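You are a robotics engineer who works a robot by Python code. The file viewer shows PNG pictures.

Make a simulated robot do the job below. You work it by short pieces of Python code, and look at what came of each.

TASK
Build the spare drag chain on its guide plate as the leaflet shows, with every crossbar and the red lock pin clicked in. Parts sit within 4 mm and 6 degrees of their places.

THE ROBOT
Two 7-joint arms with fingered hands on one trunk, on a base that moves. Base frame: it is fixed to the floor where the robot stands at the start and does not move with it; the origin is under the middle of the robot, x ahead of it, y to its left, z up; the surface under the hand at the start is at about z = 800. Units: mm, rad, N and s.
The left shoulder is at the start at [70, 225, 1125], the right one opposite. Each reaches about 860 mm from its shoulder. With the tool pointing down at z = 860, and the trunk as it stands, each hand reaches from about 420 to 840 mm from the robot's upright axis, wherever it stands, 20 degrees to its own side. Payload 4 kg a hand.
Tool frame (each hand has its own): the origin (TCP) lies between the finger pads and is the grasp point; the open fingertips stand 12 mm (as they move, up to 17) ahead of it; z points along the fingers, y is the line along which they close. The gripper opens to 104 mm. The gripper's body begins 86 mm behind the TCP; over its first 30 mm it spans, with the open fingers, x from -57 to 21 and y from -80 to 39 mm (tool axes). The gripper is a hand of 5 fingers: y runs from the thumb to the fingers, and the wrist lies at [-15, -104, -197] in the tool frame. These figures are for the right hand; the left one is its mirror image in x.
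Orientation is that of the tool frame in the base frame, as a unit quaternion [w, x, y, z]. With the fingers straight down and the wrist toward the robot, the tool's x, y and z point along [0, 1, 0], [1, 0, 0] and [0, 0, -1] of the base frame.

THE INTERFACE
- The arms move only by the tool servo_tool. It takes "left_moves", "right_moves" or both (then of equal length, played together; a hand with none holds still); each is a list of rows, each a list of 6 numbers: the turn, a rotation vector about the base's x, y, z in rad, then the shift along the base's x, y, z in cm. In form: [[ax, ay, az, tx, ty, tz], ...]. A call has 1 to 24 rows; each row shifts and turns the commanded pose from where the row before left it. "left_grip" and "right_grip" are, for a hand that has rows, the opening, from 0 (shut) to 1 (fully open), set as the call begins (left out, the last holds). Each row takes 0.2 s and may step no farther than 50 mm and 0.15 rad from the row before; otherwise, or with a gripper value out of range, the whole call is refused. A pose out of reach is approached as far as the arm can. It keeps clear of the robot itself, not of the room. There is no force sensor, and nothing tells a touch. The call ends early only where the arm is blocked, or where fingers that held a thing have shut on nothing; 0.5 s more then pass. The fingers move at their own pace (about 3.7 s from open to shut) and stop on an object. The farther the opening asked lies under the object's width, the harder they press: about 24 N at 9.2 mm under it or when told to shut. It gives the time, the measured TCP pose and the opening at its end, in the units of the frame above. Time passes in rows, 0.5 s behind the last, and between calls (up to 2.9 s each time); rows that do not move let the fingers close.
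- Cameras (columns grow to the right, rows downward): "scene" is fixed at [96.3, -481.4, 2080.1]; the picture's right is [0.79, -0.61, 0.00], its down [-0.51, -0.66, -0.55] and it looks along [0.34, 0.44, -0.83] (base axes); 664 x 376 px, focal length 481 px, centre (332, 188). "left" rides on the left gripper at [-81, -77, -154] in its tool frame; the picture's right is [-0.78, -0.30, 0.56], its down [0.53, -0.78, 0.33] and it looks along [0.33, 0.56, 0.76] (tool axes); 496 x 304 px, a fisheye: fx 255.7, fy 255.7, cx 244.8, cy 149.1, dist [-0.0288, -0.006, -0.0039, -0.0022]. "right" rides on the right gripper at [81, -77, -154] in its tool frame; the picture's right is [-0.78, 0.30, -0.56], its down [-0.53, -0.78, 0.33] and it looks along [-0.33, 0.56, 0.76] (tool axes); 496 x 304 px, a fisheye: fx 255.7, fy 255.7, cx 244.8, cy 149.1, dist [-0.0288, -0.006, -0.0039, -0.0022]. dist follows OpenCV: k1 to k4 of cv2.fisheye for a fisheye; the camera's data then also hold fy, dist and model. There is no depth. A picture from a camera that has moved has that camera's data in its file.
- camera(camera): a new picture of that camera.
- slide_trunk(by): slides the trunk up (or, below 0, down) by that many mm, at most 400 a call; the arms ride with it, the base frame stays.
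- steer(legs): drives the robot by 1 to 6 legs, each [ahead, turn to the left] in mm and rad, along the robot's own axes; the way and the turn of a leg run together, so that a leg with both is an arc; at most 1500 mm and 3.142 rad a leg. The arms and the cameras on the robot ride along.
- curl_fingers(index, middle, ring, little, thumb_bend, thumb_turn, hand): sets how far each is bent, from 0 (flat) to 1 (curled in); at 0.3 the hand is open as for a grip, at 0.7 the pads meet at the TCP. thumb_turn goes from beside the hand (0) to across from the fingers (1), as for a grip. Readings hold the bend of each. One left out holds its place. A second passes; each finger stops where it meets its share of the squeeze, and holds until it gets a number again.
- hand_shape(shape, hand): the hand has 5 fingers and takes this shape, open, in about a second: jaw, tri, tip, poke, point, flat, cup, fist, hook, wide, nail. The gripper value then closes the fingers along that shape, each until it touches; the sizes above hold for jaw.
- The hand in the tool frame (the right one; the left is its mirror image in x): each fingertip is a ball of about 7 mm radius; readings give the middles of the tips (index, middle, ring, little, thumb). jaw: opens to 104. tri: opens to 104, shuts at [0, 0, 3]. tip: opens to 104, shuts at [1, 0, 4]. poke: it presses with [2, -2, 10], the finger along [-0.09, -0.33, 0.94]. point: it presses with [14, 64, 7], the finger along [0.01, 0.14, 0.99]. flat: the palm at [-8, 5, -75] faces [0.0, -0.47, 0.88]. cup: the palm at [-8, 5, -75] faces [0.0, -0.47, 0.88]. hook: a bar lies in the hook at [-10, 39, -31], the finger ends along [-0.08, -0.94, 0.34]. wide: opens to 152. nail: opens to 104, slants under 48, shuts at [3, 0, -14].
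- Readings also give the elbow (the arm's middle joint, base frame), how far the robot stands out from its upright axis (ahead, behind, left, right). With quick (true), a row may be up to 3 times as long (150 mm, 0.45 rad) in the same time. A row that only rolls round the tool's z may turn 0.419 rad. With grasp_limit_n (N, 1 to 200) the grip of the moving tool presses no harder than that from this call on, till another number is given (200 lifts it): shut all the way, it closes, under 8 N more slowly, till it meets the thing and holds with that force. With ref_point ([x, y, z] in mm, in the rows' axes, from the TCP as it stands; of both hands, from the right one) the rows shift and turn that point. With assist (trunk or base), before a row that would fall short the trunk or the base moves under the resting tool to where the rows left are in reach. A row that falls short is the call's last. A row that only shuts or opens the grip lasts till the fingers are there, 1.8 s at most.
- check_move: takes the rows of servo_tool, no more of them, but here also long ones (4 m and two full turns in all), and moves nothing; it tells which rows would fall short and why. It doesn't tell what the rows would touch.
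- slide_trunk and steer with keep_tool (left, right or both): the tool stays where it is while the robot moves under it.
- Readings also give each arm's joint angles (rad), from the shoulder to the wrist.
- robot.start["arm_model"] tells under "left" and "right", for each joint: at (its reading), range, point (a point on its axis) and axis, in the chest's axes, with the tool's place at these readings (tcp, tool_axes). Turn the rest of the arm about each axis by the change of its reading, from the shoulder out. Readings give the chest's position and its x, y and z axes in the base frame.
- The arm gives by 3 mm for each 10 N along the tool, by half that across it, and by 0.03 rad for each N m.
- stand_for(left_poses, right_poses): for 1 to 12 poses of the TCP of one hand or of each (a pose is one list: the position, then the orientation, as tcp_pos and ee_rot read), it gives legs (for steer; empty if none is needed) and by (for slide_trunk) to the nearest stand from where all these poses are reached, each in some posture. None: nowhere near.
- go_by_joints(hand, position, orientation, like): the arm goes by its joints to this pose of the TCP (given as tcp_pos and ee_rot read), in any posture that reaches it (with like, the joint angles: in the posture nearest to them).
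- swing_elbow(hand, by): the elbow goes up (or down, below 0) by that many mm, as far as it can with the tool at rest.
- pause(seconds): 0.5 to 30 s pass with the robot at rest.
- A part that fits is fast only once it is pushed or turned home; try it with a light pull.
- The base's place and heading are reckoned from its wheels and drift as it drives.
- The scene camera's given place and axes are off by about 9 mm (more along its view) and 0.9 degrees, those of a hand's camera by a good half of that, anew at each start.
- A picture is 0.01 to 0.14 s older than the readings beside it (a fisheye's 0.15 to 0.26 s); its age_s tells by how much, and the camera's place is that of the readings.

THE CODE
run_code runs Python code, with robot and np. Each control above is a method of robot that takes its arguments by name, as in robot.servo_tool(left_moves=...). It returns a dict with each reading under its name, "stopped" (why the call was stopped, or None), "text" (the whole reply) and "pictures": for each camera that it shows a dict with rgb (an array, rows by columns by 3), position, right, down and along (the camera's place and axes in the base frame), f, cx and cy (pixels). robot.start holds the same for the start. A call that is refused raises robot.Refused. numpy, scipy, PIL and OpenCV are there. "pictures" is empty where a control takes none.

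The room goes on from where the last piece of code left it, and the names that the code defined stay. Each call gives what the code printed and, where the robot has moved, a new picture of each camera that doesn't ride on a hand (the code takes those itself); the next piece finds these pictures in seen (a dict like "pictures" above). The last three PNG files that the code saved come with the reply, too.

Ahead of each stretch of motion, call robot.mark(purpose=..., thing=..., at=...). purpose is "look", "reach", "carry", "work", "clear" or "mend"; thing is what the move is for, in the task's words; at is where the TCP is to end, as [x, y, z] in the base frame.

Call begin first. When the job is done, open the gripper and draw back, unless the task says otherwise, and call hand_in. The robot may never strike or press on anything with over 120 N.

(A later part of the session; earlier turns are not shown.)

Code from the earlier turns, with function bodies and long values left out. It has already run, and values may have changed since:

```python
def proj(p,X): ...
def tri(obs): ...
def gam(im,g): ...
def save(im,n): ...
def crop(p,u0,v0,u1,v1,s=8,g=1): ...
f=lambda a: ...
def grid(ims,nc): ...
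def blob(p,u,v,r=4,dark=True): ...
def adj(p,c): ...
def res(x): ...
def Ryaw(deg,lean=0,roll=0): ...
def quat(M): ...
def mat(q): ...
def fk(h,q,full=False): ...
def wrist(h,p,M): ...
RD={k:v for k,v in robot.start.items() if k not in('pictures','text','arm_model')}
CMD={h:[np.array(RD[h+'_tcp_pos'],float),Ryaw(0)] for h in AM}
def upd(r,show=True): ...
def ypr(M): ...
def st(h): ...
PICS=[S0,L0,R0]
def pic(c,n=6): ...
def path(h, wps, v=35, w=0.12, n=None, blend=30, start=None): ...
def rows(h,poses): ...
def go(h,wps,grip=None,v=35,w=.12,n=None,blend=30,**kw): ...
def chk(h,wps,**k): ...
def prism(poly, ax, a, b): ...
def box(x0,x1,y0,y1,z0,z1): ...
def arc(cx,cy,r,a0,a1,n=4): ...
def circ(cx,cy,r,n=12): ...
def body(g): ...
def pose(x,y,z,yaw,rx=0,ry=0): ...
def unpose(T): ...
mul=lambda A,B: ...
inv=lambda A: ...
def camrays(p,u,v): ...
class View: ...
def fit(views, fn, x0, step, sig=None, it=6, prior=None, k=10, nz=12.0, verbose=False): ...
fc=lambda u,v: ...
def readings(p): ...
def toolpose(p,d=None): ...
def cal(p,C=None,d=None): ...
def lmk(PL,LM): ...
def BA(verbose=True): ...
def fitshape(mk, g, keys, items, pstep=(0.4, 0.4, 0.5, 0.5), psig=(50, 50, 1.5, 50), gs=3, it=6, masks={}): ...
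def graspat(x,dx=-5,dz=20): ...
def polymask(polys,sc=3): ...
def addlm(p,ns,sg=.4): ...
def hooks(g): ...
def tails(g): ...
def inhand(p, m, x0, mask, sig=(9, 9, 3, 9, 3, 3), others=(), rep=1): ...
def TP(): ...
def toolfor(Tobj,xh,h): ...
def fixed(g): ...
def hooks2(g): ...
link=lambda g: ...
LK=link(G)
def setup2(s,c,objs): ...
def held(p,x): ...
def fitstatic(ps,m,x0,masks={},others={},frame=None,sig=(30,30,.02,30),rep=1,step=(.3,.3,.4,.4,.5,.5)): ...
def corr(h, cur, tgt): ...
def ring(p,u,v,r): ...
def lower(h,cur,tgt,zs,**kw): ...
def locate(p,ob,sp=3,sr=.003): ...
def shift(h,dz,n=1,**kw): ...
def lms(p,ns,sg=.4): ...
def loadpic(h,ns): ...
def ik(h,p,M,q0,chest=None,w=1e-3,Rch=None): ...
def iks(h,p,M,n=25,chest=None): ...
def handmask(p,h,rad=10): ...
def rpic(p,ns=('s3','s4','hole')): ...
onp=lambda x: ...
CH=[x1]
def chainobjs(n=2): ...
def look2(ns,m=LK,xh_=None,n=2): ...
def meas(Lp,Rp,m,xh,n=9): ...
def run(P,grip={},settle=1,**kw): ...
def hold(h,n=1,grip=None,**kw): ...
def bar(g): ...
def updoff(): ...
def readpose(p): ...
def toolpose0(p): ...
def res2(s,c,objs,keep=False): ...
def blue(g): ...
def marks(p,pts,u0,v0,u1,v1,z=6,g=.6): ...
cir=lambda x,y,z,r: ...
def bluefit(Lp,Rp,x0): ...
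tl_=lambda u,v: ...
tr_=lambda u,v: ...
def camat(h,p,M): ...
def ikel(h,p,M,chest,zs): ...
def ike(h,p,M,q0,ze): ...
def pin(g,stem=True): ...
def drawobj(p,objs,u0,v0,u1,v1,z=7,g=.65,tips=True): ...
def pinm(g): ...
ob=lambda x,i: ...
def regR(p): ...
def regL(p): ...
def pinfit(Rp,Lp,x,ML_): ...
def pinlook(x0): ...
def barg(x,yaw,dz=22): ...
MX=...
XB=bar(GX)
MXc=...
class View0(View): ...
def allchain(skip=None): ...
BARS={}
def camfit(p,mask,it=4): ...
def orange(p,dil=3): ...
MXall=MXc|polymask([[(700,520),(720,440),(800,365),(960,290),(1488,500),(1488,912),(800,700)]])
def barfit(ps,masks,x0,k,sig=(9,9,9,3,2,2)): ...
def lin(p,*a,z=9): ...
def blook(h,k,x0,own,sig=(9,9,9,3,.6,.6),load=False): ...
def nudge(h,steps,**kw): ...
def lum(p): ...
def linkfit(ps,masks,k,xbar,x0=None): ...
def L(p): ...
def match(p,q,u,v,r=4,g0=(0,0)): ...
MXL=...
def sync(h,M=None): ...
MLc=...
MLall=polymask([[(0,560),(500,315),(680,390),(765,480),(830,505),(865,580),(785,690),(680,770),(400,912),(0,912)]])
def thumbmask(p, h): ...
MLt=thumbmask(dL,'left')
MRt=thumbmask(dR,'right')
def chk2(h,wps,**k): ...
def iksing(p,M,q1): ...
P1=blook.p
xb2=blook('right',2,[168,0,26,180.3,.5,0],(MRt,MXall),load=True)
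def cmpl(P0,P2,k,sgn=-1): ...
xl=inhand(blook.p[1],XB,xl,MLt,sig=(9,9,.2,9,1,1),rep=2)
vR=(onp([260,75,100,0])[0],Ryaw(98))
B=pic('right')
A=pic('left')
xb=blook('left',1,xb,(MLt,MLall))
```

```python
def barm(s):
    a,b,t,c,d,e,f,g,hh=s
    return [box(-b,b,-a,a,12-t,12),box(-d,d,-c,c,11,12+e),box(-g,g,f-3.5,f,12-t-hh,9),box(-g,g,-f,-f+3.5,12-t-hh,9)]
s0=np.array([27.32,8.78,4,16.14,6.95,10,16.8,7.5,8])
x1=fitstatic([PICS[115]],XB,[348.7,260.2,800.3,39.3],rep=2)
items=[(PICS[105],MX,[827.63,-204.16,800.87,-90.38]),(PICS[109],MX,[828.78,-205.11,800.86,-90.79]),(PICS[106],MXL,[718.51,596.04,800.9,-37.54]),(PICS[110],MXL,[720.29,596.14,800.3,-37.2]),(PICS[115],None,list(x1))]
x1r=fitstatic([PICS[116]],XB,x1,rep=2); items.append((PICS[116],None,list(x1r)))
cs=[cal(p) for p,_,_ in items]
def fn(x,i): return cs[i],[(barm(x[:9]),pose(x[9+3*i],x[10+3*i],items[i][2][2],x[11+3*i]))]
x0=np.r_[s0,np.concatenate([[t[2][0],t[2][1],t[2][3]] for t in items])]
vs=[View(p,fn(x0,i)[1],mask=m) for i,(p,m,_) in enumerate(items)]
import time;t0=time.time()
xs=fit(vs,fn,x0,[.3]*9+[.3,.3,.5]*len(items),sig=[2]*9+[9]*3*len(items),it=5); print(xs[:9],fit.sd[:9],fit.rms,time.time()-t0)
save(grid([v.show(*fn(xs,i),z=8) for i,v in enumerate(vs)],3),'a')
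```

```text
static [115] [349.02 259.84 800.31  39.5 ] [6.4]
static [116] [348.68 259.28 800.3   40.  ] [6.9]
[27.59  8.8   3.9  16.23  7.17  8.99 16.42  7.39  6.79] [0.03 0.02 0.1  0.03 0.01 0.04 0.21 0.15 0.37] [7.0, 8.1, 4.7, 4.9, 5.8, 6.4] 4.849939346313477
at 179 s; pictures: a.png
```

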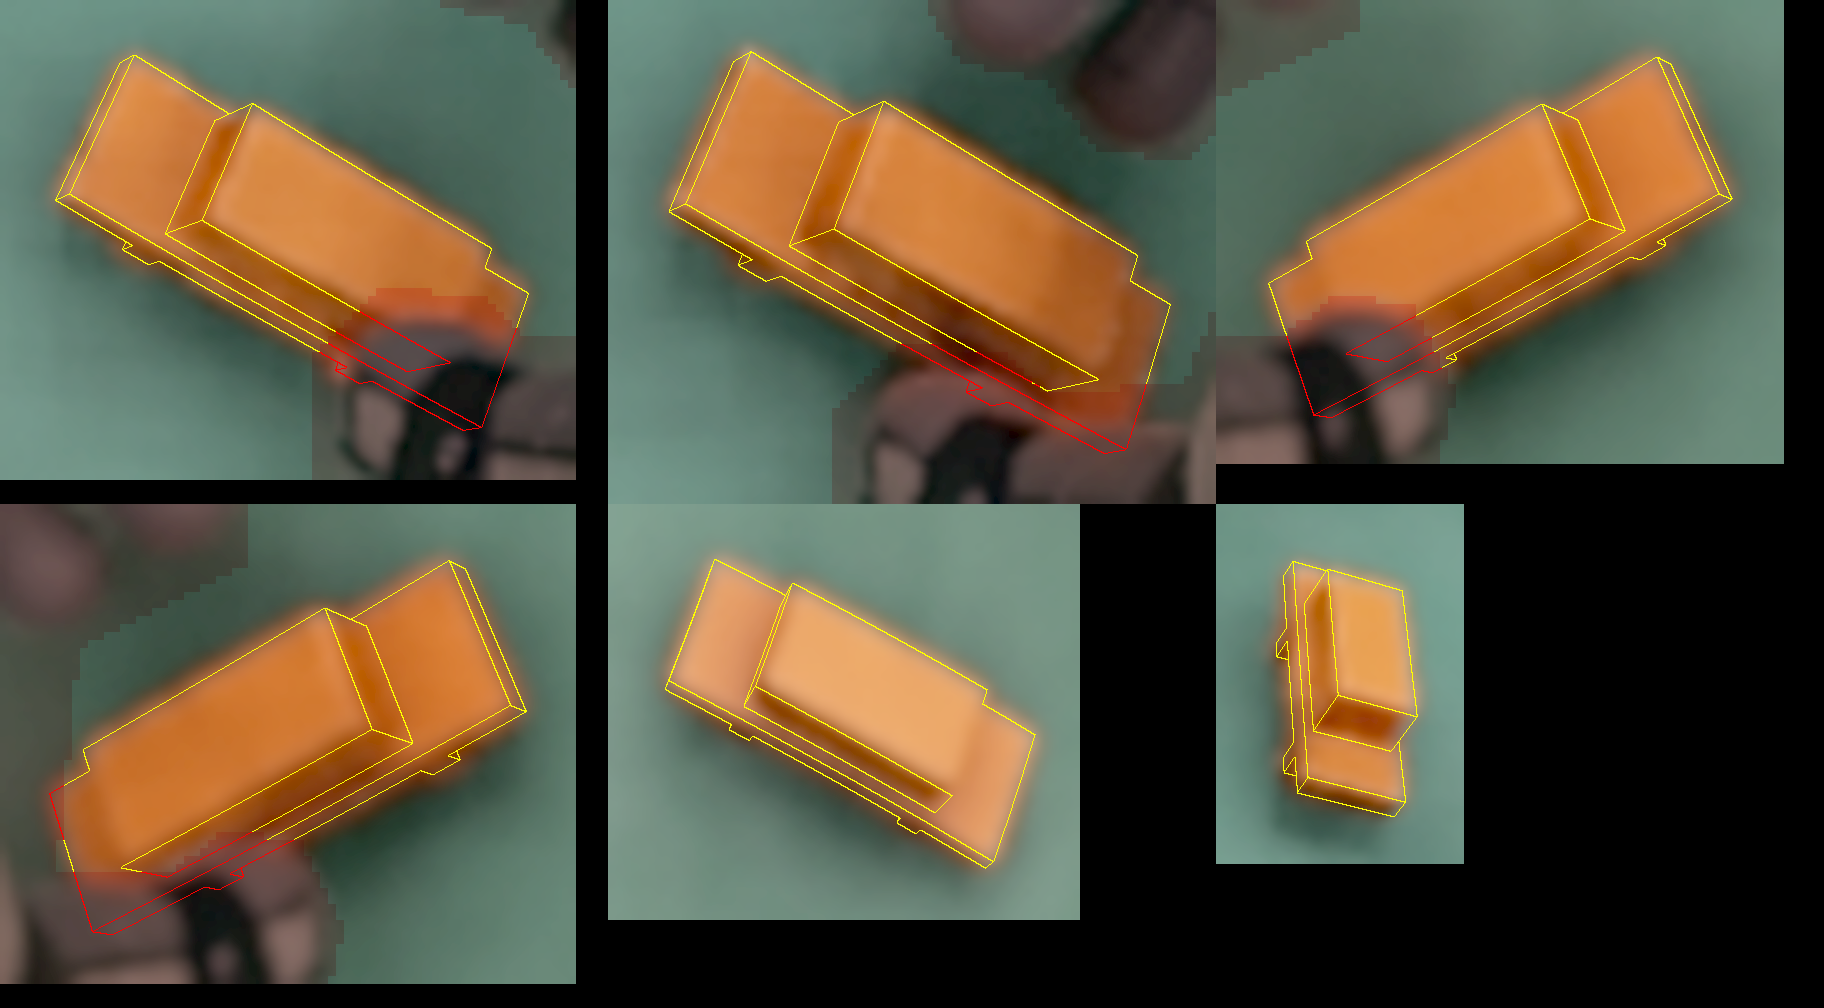

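```python
XB0=XB; XB1=barm([27.5,8.8,4,16.1,7.1,9.2,16.8,8,8])
ms=[MLt,handmask(blook.p[1],'left',8)]
for XB in (XB0,XB1):
    for sg in(.1,.4,2):
        x=barfit(blook.p,ms,[113.5,0,34.5,-6,0,0],1,(9,9,9,3,sg,sg)); T=pose(*x); print('    plate centre',T[0]+T[1]@[0,0,12])
XB=XB1
def linkflat(ps,masks,k,xbar):
    al=allchain(skip=k); cs=[cal(p) for p in ps]; x0=np.array(CH[k],float); x=x0.copy()
    ob=lambda x,i:[(LK,onp(x)),(XB,onp(xbar))]+al
    vs=[View(p,ob(x,i)[:1],mask=m,cell=10,band=4) for i,(p,m) in enumerate(zip(ps,masks))]; x=fit(vs,lambda x,i:(cs[i],ob(x,i)),x,[.3,.3,.3,.6],sig=(3,3,.05,2),prior=x0,k=16); print('linkflat',x,fit.rms); return x
for i in(0,1): linkflat([blook.p[i]],[[MLc,ms[1]][i]],1,x)
lk=linkflat(blook.p,[MLc,ms[1]],1,x)
```

```text
bar [113.35   0.1   35.15  -5.31  -0.32  -0.22] sd [0.08 0.05 0.09 0.2  0.09 0.1 ] [5.3, 8.5] link [111.32   0.55   1.11   0.23]
    plate centre [113.31   0.17  47.15]
bar [113.75  -0.4   34.73  -5.92  -2.29  -1.92] sd [0.1  0.06 0.09 0.18 0.22 0.27] [5.2, 7.8] link [111.32   0.55   1.11   0.23]
    plate centre [113.4    0.12  46.71]
bar [114.58  -1.05  33.79  -6.48  -5.23  -4.75] sd [0.12 0.07 0.09 0.19 0.26 0.35] [5.3, 7.4] link [111.32   0.55   1.11   0.23]
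    plate centre [113.72   0.15  45.7 ]
bar [113.4    0.27  35.21  -5.35  -0.23  -0.12] sd [0.08 0.05 0.09 0.2  0.09 0.1 ] [5.1, 8.5] link [111.32   0.55   1.11   0.23]
    plate centre [113.38   0.32  47.21]
bar [113.82  -0.15  34.88  -6.05  -1.8   -1.62] sd [0.1  0.06 0.1  0.18 0.22 0.28] [5.1, 7.8] link [111.32   0.55   1.11   0.23]
    plate centre [113.52   0.26  46.87]
bar [114.4   -0.74  34.25  -6.53  -4.12  -4.08] sd [0.12 0.07 0.1  0.18 0.24 0.38] [5.2, 7.3] link [111.32   0.55   1.11   0.23]
    plate centre [113.65   0.21  46.19]
linkflat [112.01   0.13   1.11  -1.34] [15.6]
linkflat [113.21   0.83   1.14   1.79] [10.3]
linkflat [112.39   0.44   1.07  -0.93] [15.6, 10.8]
at 179 s; pictures: a.png
```

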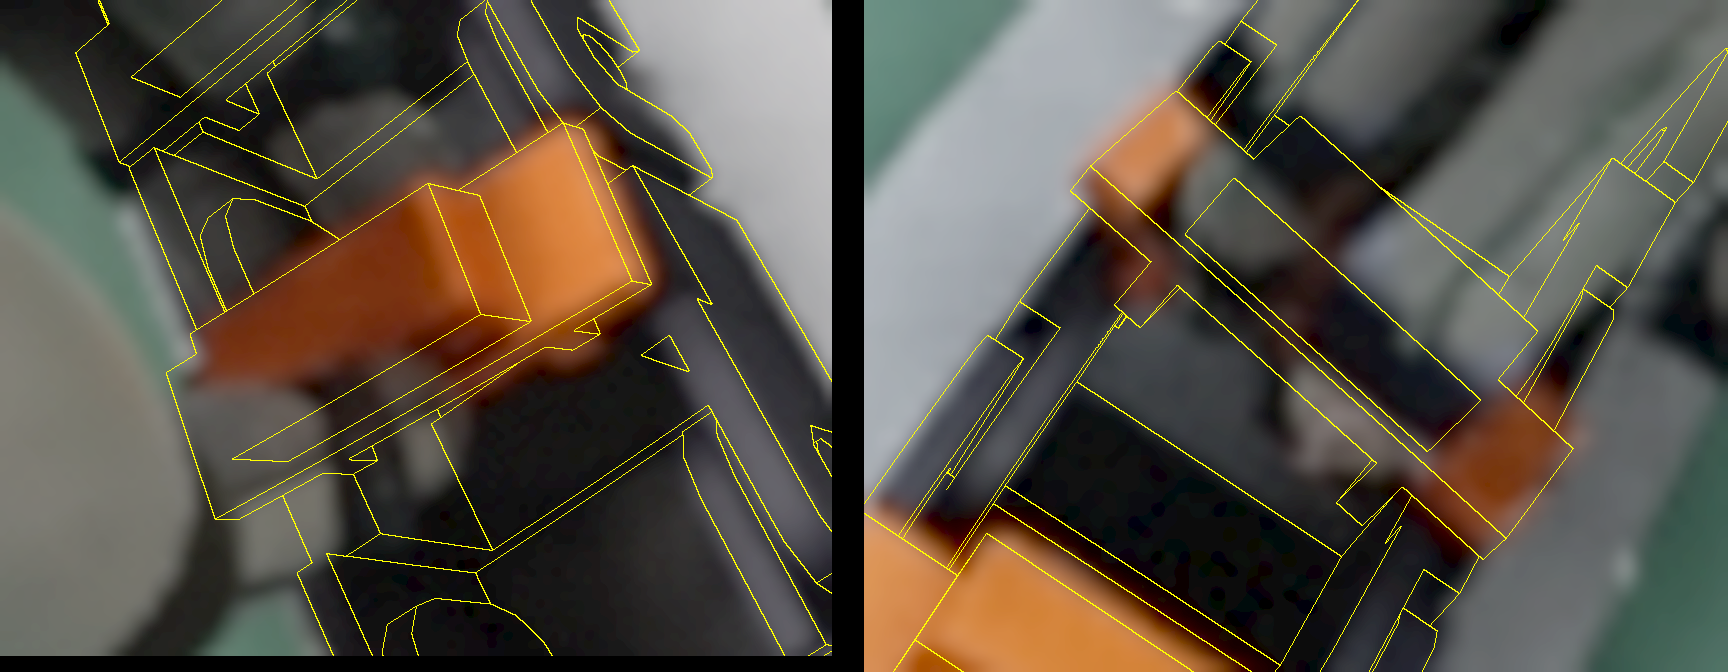

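```python
CH[1]=(111.9,0.45,1.1,0.0)
cur=[113.7,0.0,35.0,-5.8,-1.3,-0.8]; tg=[112.1,0.45,31,0,0,0]
P=[corr('left',cur,[*tg[:2],z,*tg[3:]]) for z in (33.2,30.8)]
robot.mark(purpose='carry',thing='crossbar',at=[float(v) for v in P[-1][0]])
run({'left':P},settle=2)
SG=(9,9,9,3,.4,.4)
xb=blook('left',1,tg,(MLt,MLall),sig=SG)
lk=linkflat(blook.p,[MLc,handmask(blook.p[1],'left',8)],1,xb); save(barfit.raw,'b')
```

```text
>> ["left joints allow a turn about the tool's z of: [4.712, -0.698]"]
left t 179.6 pos [484.8 125.  865.7] ypr [-79.89   0.83   0.99] cmd [482.93 126.22 866.08] [-79.7   0.8   1.3] open 8.4 
  q [ 0.07  0.87 -0.69  2.27 -2.17  1.08  2.62] elbow [282.3, 470.2, 1052.8] chest [184.1, 2.0, 1274.2] 
  tips [[-8.7, 10.5, 2.7], [9.4, 11.1, 4.7], [24.7, -4.2, -65.5], [37.0, -5.7, -69.9], [0.7, -12.9, 3.1]]
cam 134 d [-0.19  0.16 -0.14] [-1.07  0.45  0.15] tool-cmd [ 0.48 -1.09 -0.49] [11.1]
cam 135 d [-0.07  0.03  0.04] [-1.13  1.45  1.15] tool-cmd [-1.95  0.19  0.24] [14.4]
bar [111.82   0.69  31.76  -1.36  -1.98  -0.42] sd [0.1  0.06 0.09 0.18 0.21 0.28] [4.6, 9.9] link (111.9, 0.45, 1.1, 0.0)
linkflat [113.02   0.36   1.02  -0.97] [14.8, 12.8]
at 180 s; pictures: scene, a.png, b.png
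```

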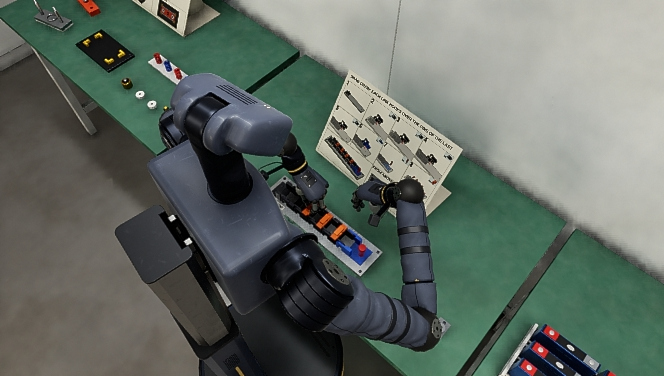

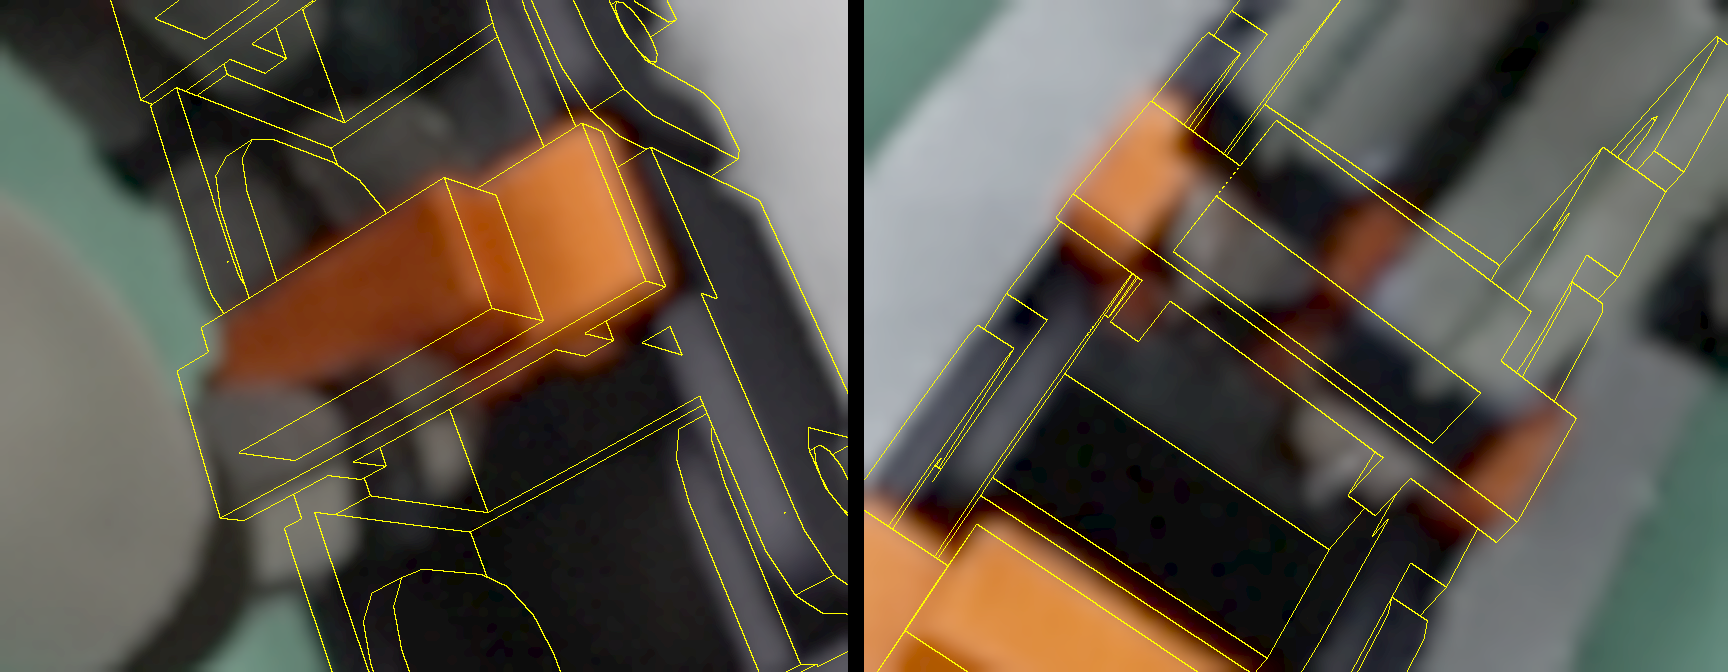

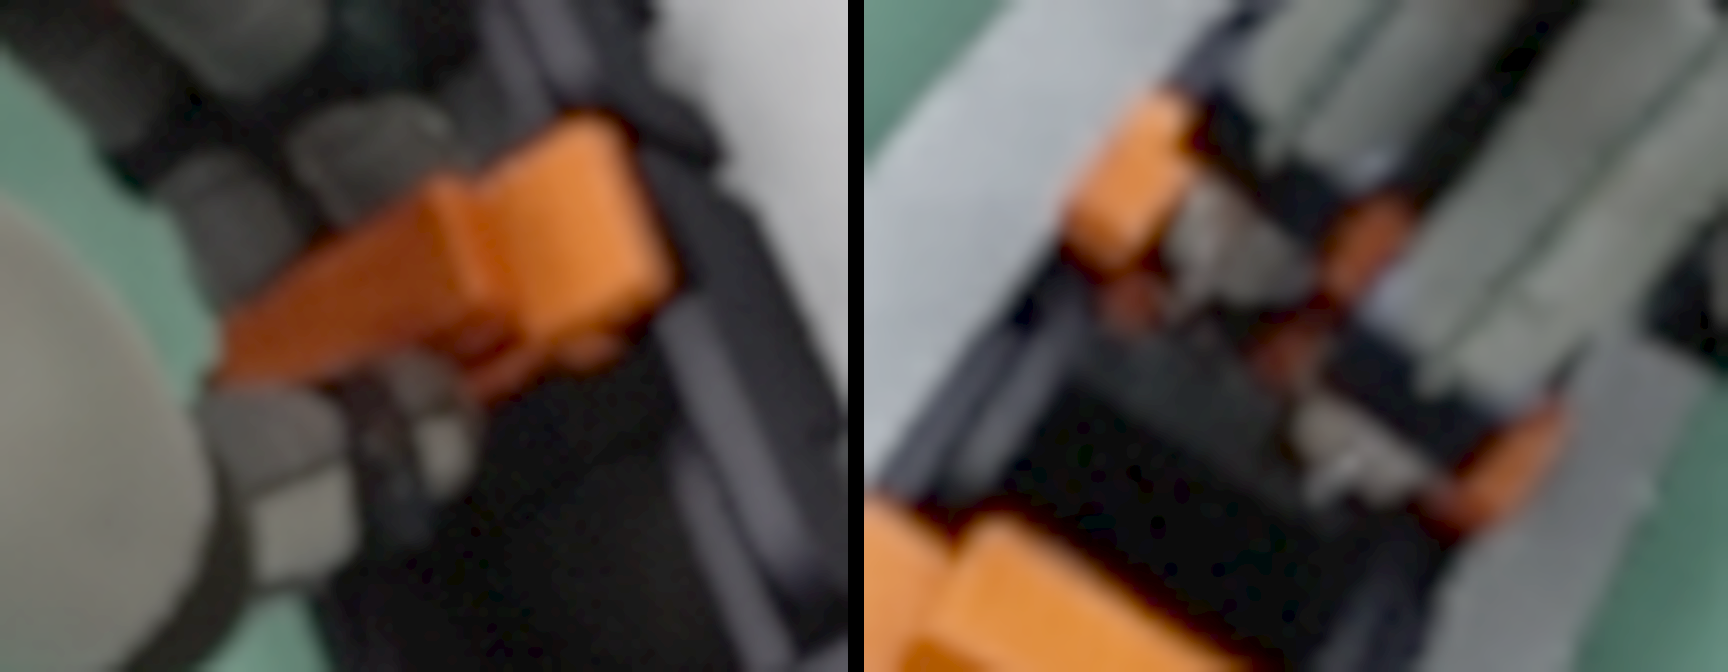

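```python
tg=[112.6,0.6,26.5,-0.5,-1.5,-0.4]
P=[corr('left',xb,[*tg[:2],z,*tg[3:]]) for z in (29.3,26.6)]
robot.mark(purpose='carry',thing='crossbar',at=[float(v) for v in P[-1][0]])
run({'left':P},settle=2)
xb=blook('left',1,[*tg[:4],0,0],(MLt,MLall),sig=SG)
lk=linkflat(blook.p,[MLc,handmask(blook.p[1],'left',8)],1,xb); save(barfit.raw,'b')
```

```text
>> ["left joints allow a turn about the tool's z of: [4.712, -0.698]"]
left t 180.5 pos [484.9 124.4 861.2] ypr [-78.85   0.75   1.8 ] cmd [482.81 125.39 860.91] [-78.84   0.81   1.78] open 8.3 
  q [ 0.05  0.87 -0.69  2.27 -2.21  1.06  2.63] elbow [280.2, 469.0, 1052.1] chest [184.0, 2.1, 1274.2] 
  tips [[-8.1, 11.3, 4.3], [9.4, 11.1, 4.7], [24.7, -4.2, -65.5], [37.0, -5.7, -69.9], [1.4, -12.2, 2.6]]
cam 136 d [-0.12  0.09 -0.22] [-1.82  0.44 -0.38] tool-cmd [-0.02 -0.86 -0.41] [10.4]
cam 137 d [-0.08  0.03  0.02] [-1.1   1.57  1.18] tool-cmd [-1.91  0.3   0.27] [14.3]
bar [112.3   -0.16  26.07   0.63  -2.35  -0.31] sd [0.08 0.06 0.08 0.14 0.17 0.27] [5.5, 10.8] link (111.9, 0.45, 1.1, 0.0)
linkflat [113.15   0.1    1.09  -0.96] [12.9, 12.5]
at 181 s; pictures: scene, a.png, b.png
```

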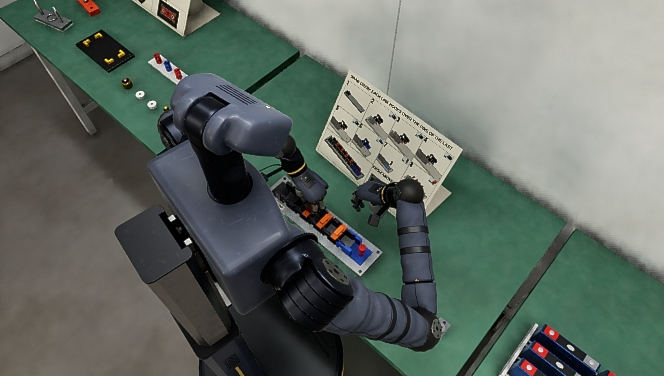

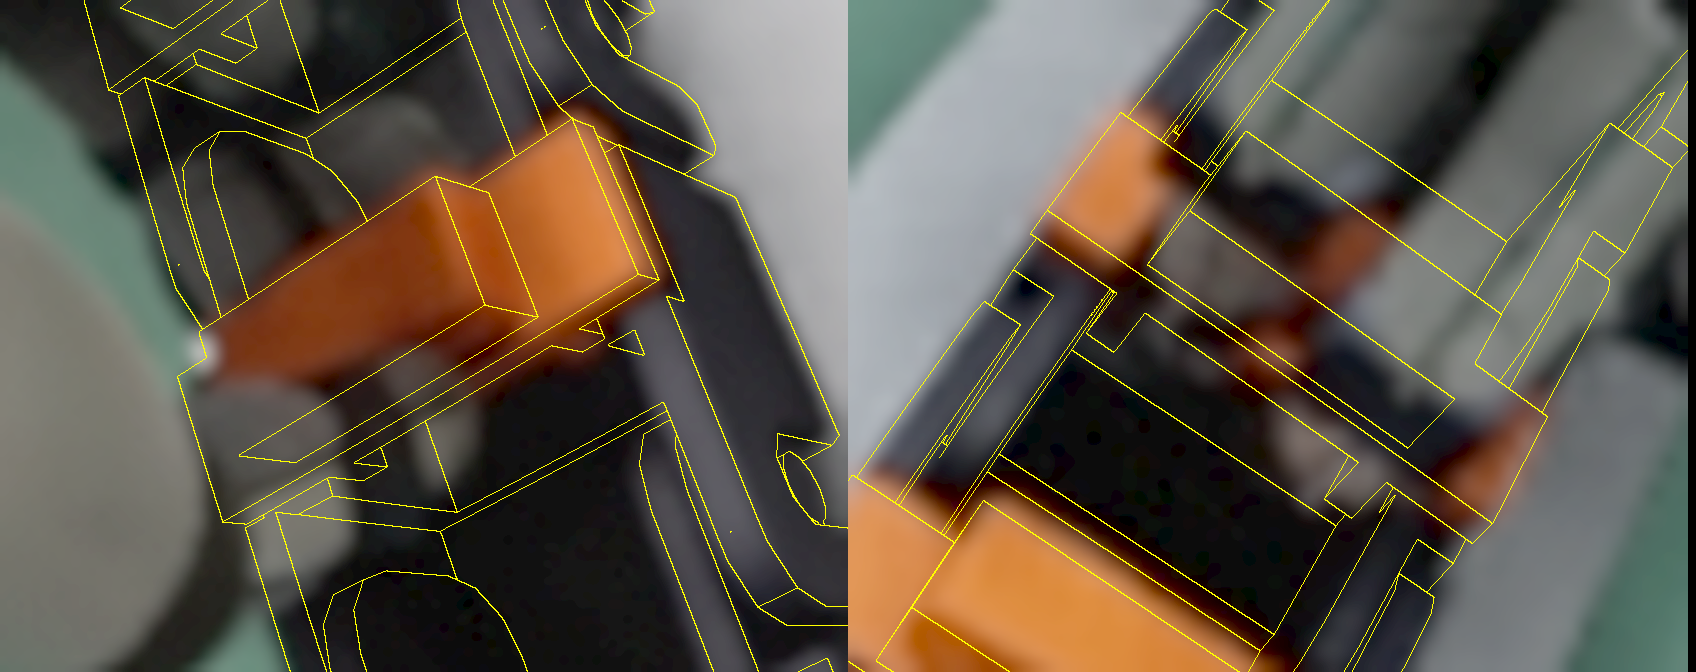

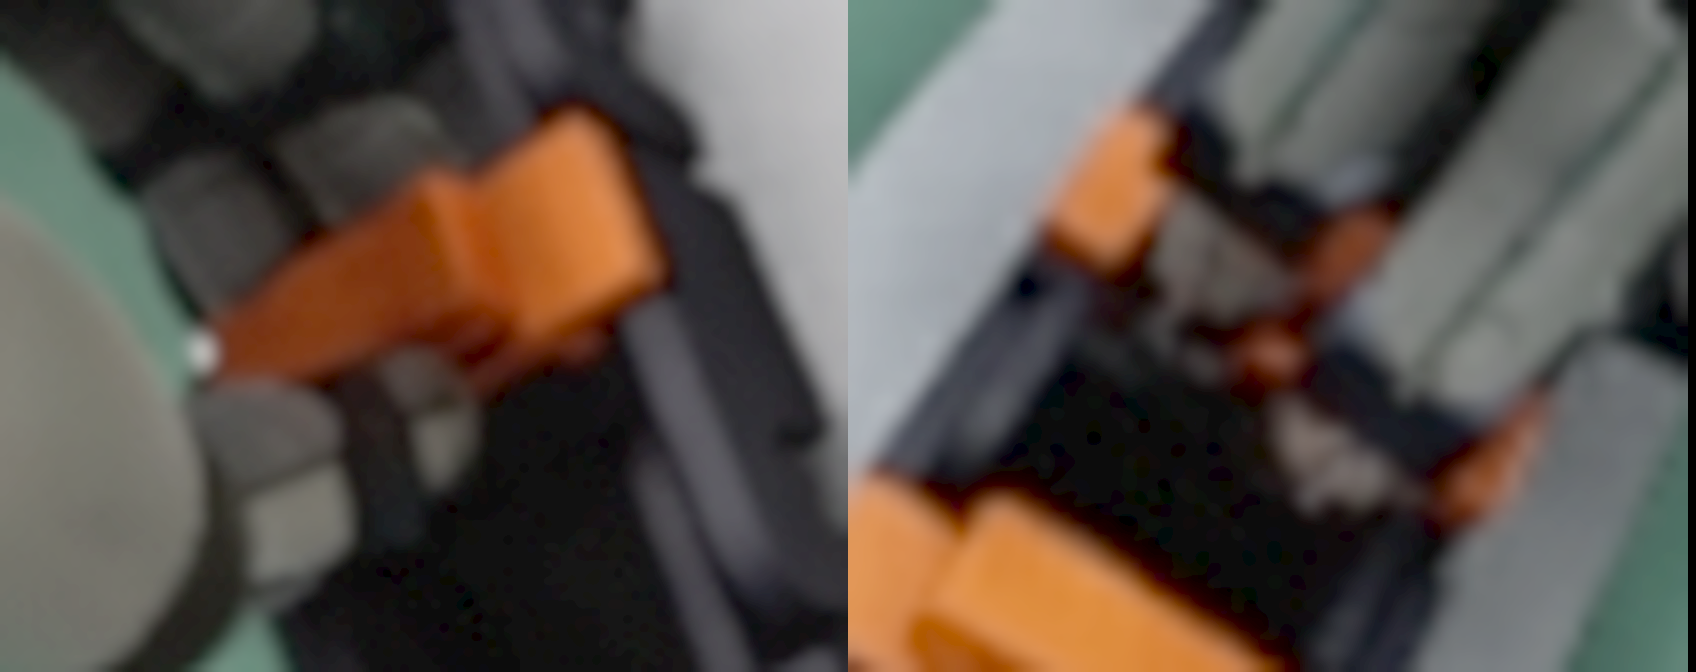

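```python
robot.mark(purpose='work',thing='crossbar',at=[float(v) for v in CMD['left'][0]+[0,0,-4]])
nudge('left',[(.5,0,-1.2),(.6,0,-3.5),(.6,0,-7),(.6,0,-10.5)],settle=2)
xb=blook('left',1,[112.5,0,23.5,0,0,0],(MLt,MLall),sig=SG,load=True)
lk=linkflat(blook.p,[MLc,handmask(blook.p[1],'left',8)],1,xb); save(barfit.raw,'b')
```

```text
>> ["left joints allow a turn about the tool's z of: [4.712, -0.524]"]
left t 181.8 pos [483.3 123.1 857.6] ypr [-78.86   0.38   1.99] cmd [482.91 124.8  850.41] [-78.84   0.81   1.78] open 9.1 
  q [ 0.04  0.86 -0.69  2.26 -2.22  1.05  2.62] elbow [277.8, 467.4, 1050.1] chest [183.6, 1.1, 1274.9] 
  tips [[-8.1, 10.0, 2.9], [8.7, 10.7, 2.5], [24.7, -4.2, -65.5], [37.0, -5.7, -69.9], [1.3, -14.0, 3.1]]
cam 138 d [-0.11  0.2  -0.25] [-0.51  0.68  0.19] tool-cmd [ 0.15 -1.3   6.62] [11.1]
cam 139 d [-0.08  0.02  0.03] [-1.69  1.67  1.48] tool-cmd [-2.51  0.4   0.57] [14.0]
bar [112.31   0.2   23.6   -0.13  -1.38  -0.44] sd [0.1  0.07 0.09 0.18 0.21 0.29] [5.4, 10.6] link (111.9, 0.45, 1.1, 0.0)
linkflat [113.32   0.35   1.09  -1.23] [14.3, 12.7]
at 182 s; pictures: scene, a.png, b.png
```

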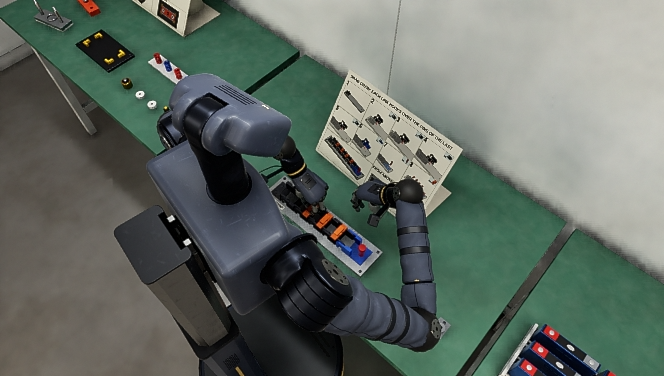

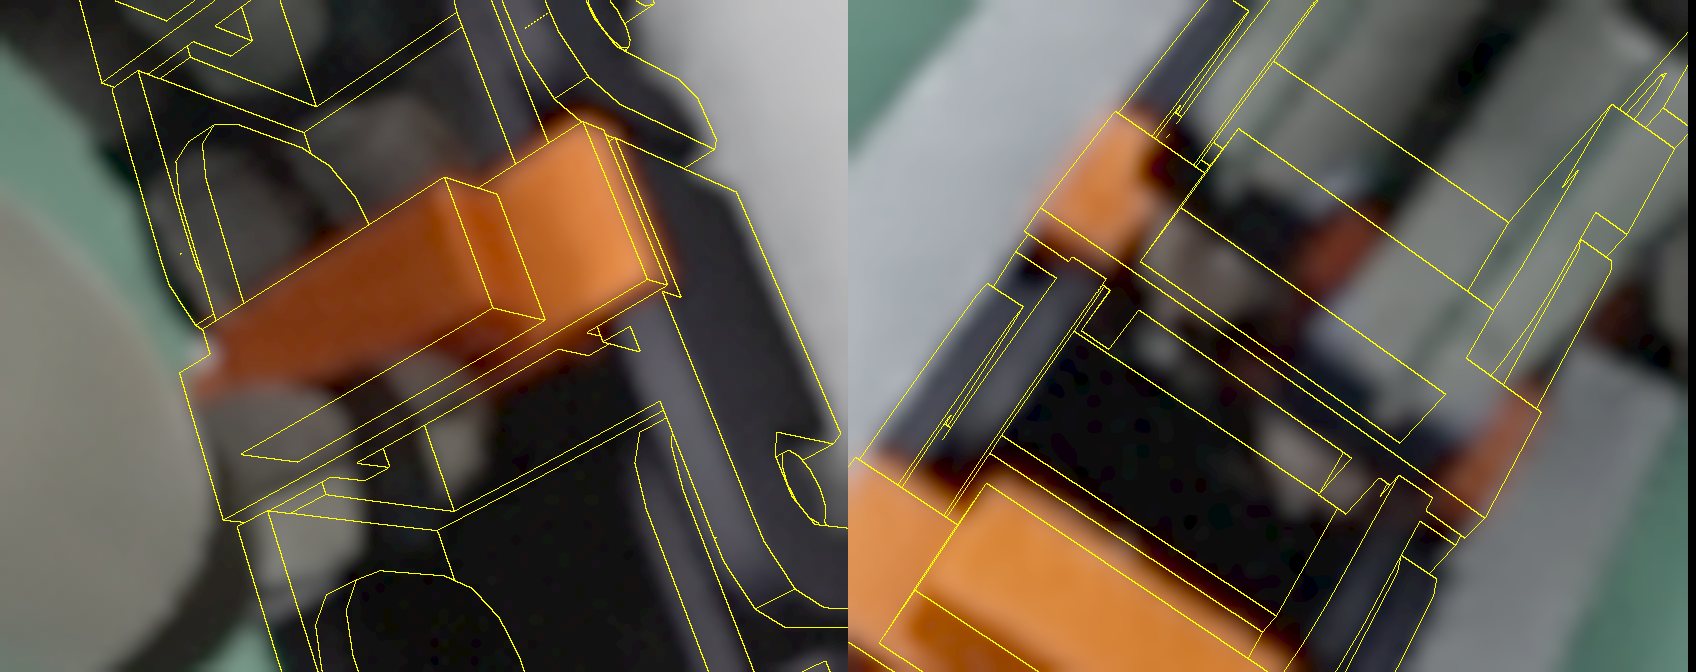

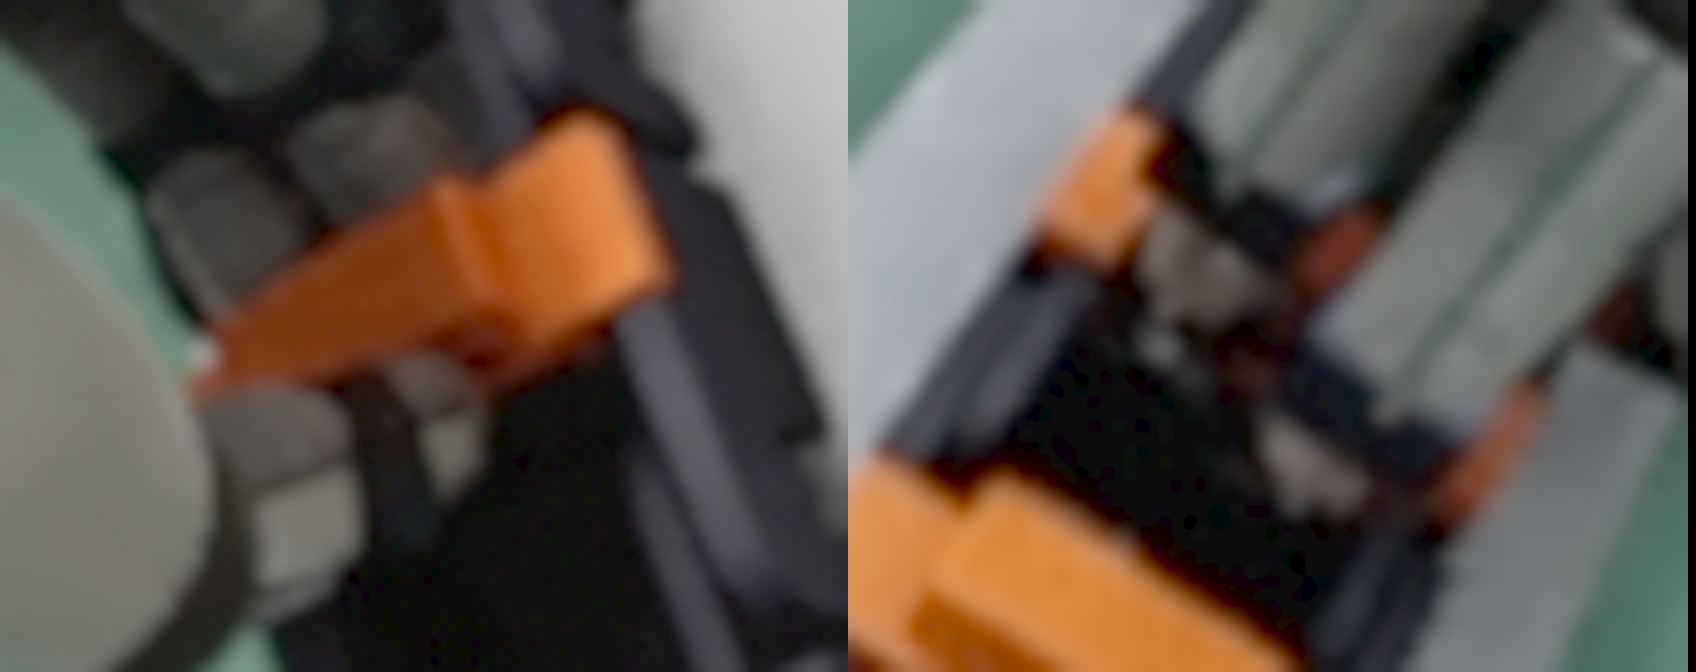

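```python
P1=blook.p; xbb=xb.copy()
robot.mark(purpose='work',thing='crossbar',at=[float(v) for v in CMD['left'][0]+[0,0,11.3]])
nudge('left',[(0,0,6),(0,0,11.3)],settle=2)
xb2=blook('left',1,[112.3,0,26.5,0,0,0],(MLt,MLall),sig=SG,load=True)
def cmp2(P0,P2,k):
    out=[]
    for i,(a,b,z) in enumerate(((45,50,5),(28,31,8))):
        u,v=proj(cal(P0[i]),onp([CH[k][0]+(10 if i else 0),-18,26,0])[0]).round().astype(int)
        out+=[crop(lum(p[i]),u-a,max(v-b,0),u+a,v+b,int(z*1.7),.5) for p in(P0,P2)]
    A0,A1=P0[0],P2[0]; c=cal(A0)
    for nm,X in(('barcorner',[8,-27,34]),('barcorner2',[-8,-27,34]),('linkbottom',[9,-27,0]),('linkbottom2',[-16,-27,0]),('hook',[-40,-25,27]),('plate edge',[0,-50,0])):
        f=lambda dz:proj(c,onp([CH[k][0]+X[0],CH[k][1]+X[1],1+X[2]+dz,0])[0]); print(nm,match(A0,A1,*f(0),4),'if left 3 mm behind',(f(-3)-f(0)).round(2))
    return grid(out,2)
save(cmp2(P1,blook.p,1),'b')
```

```text
>> ["left joints allow a turn about the tool's z of: [4.712, -0.698]"]
left t 182.7 pos [482.5 122.9 860.6] ypr [-78.85   0.76   1.69] cmd [482.91 124.8  861.71] [-78.84   0.81   1.78] open 8.7 
  q [ 0.04  0.86 -0.69  2.27 -2.21  1.07  2.63] elbow [276.3, 469.1, 1053.5] chest [187.0, 0.2, 1275.8] 
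  tips [[-8.1, 10.0, 2.9], [8.7, 10.7, 2.5], [24.7, -4.2, -65.5], [37.0, -5.7, -69.9], [1.3, -12.6, 2.9]]
cam 140 d [-0.18  0.04 -0.19] [-0.42  1.26 -0.79] tool-cmd [ 0.11 -1.42 -2.1 ] [10.7]
cam 141 d [-0.17 -0.05  0.  ] [-0.91  1.5   1.7 ] tool-cmd [-1.72  0.23  0.79] [14.1]
bar [112.42  -0.16  26.3    0.61  -0.82  -0.01] sd [0.1  0.06 0.09 0.18 0.19 0.28] [5.3, 10.7] link (111.9, 0.45, 1.1, 0.0)
barcorner (array([ 0.15, -0.53]), np.float64(0.998)) if left 3 mm behind [1.87 0.83]
barcorner2 (array([ 0.39, -0.77]), np.float64(0.997)) if left 3 mm behind [1.83 0.61]
linkbottom (array([0.75, 0.65]), np.float64(0.998)) if left 3 mm behind [1.42 0.63]
linkbottom2 (array([-2.47, -6.29]), np.float64(0.999)) if left 3 mm behind [1.34 0.35]
hook (array([1.35, 0.6 ]), np.float64(0.984)) if left 3 mm behind [1.62 0.06]
plate edge (array([1.84, 2.15]), np.float64(0.999)) if left 3 mm behind [1.16 0.7 ]
at 183 s; pictures: scene, a.png, b.png
```

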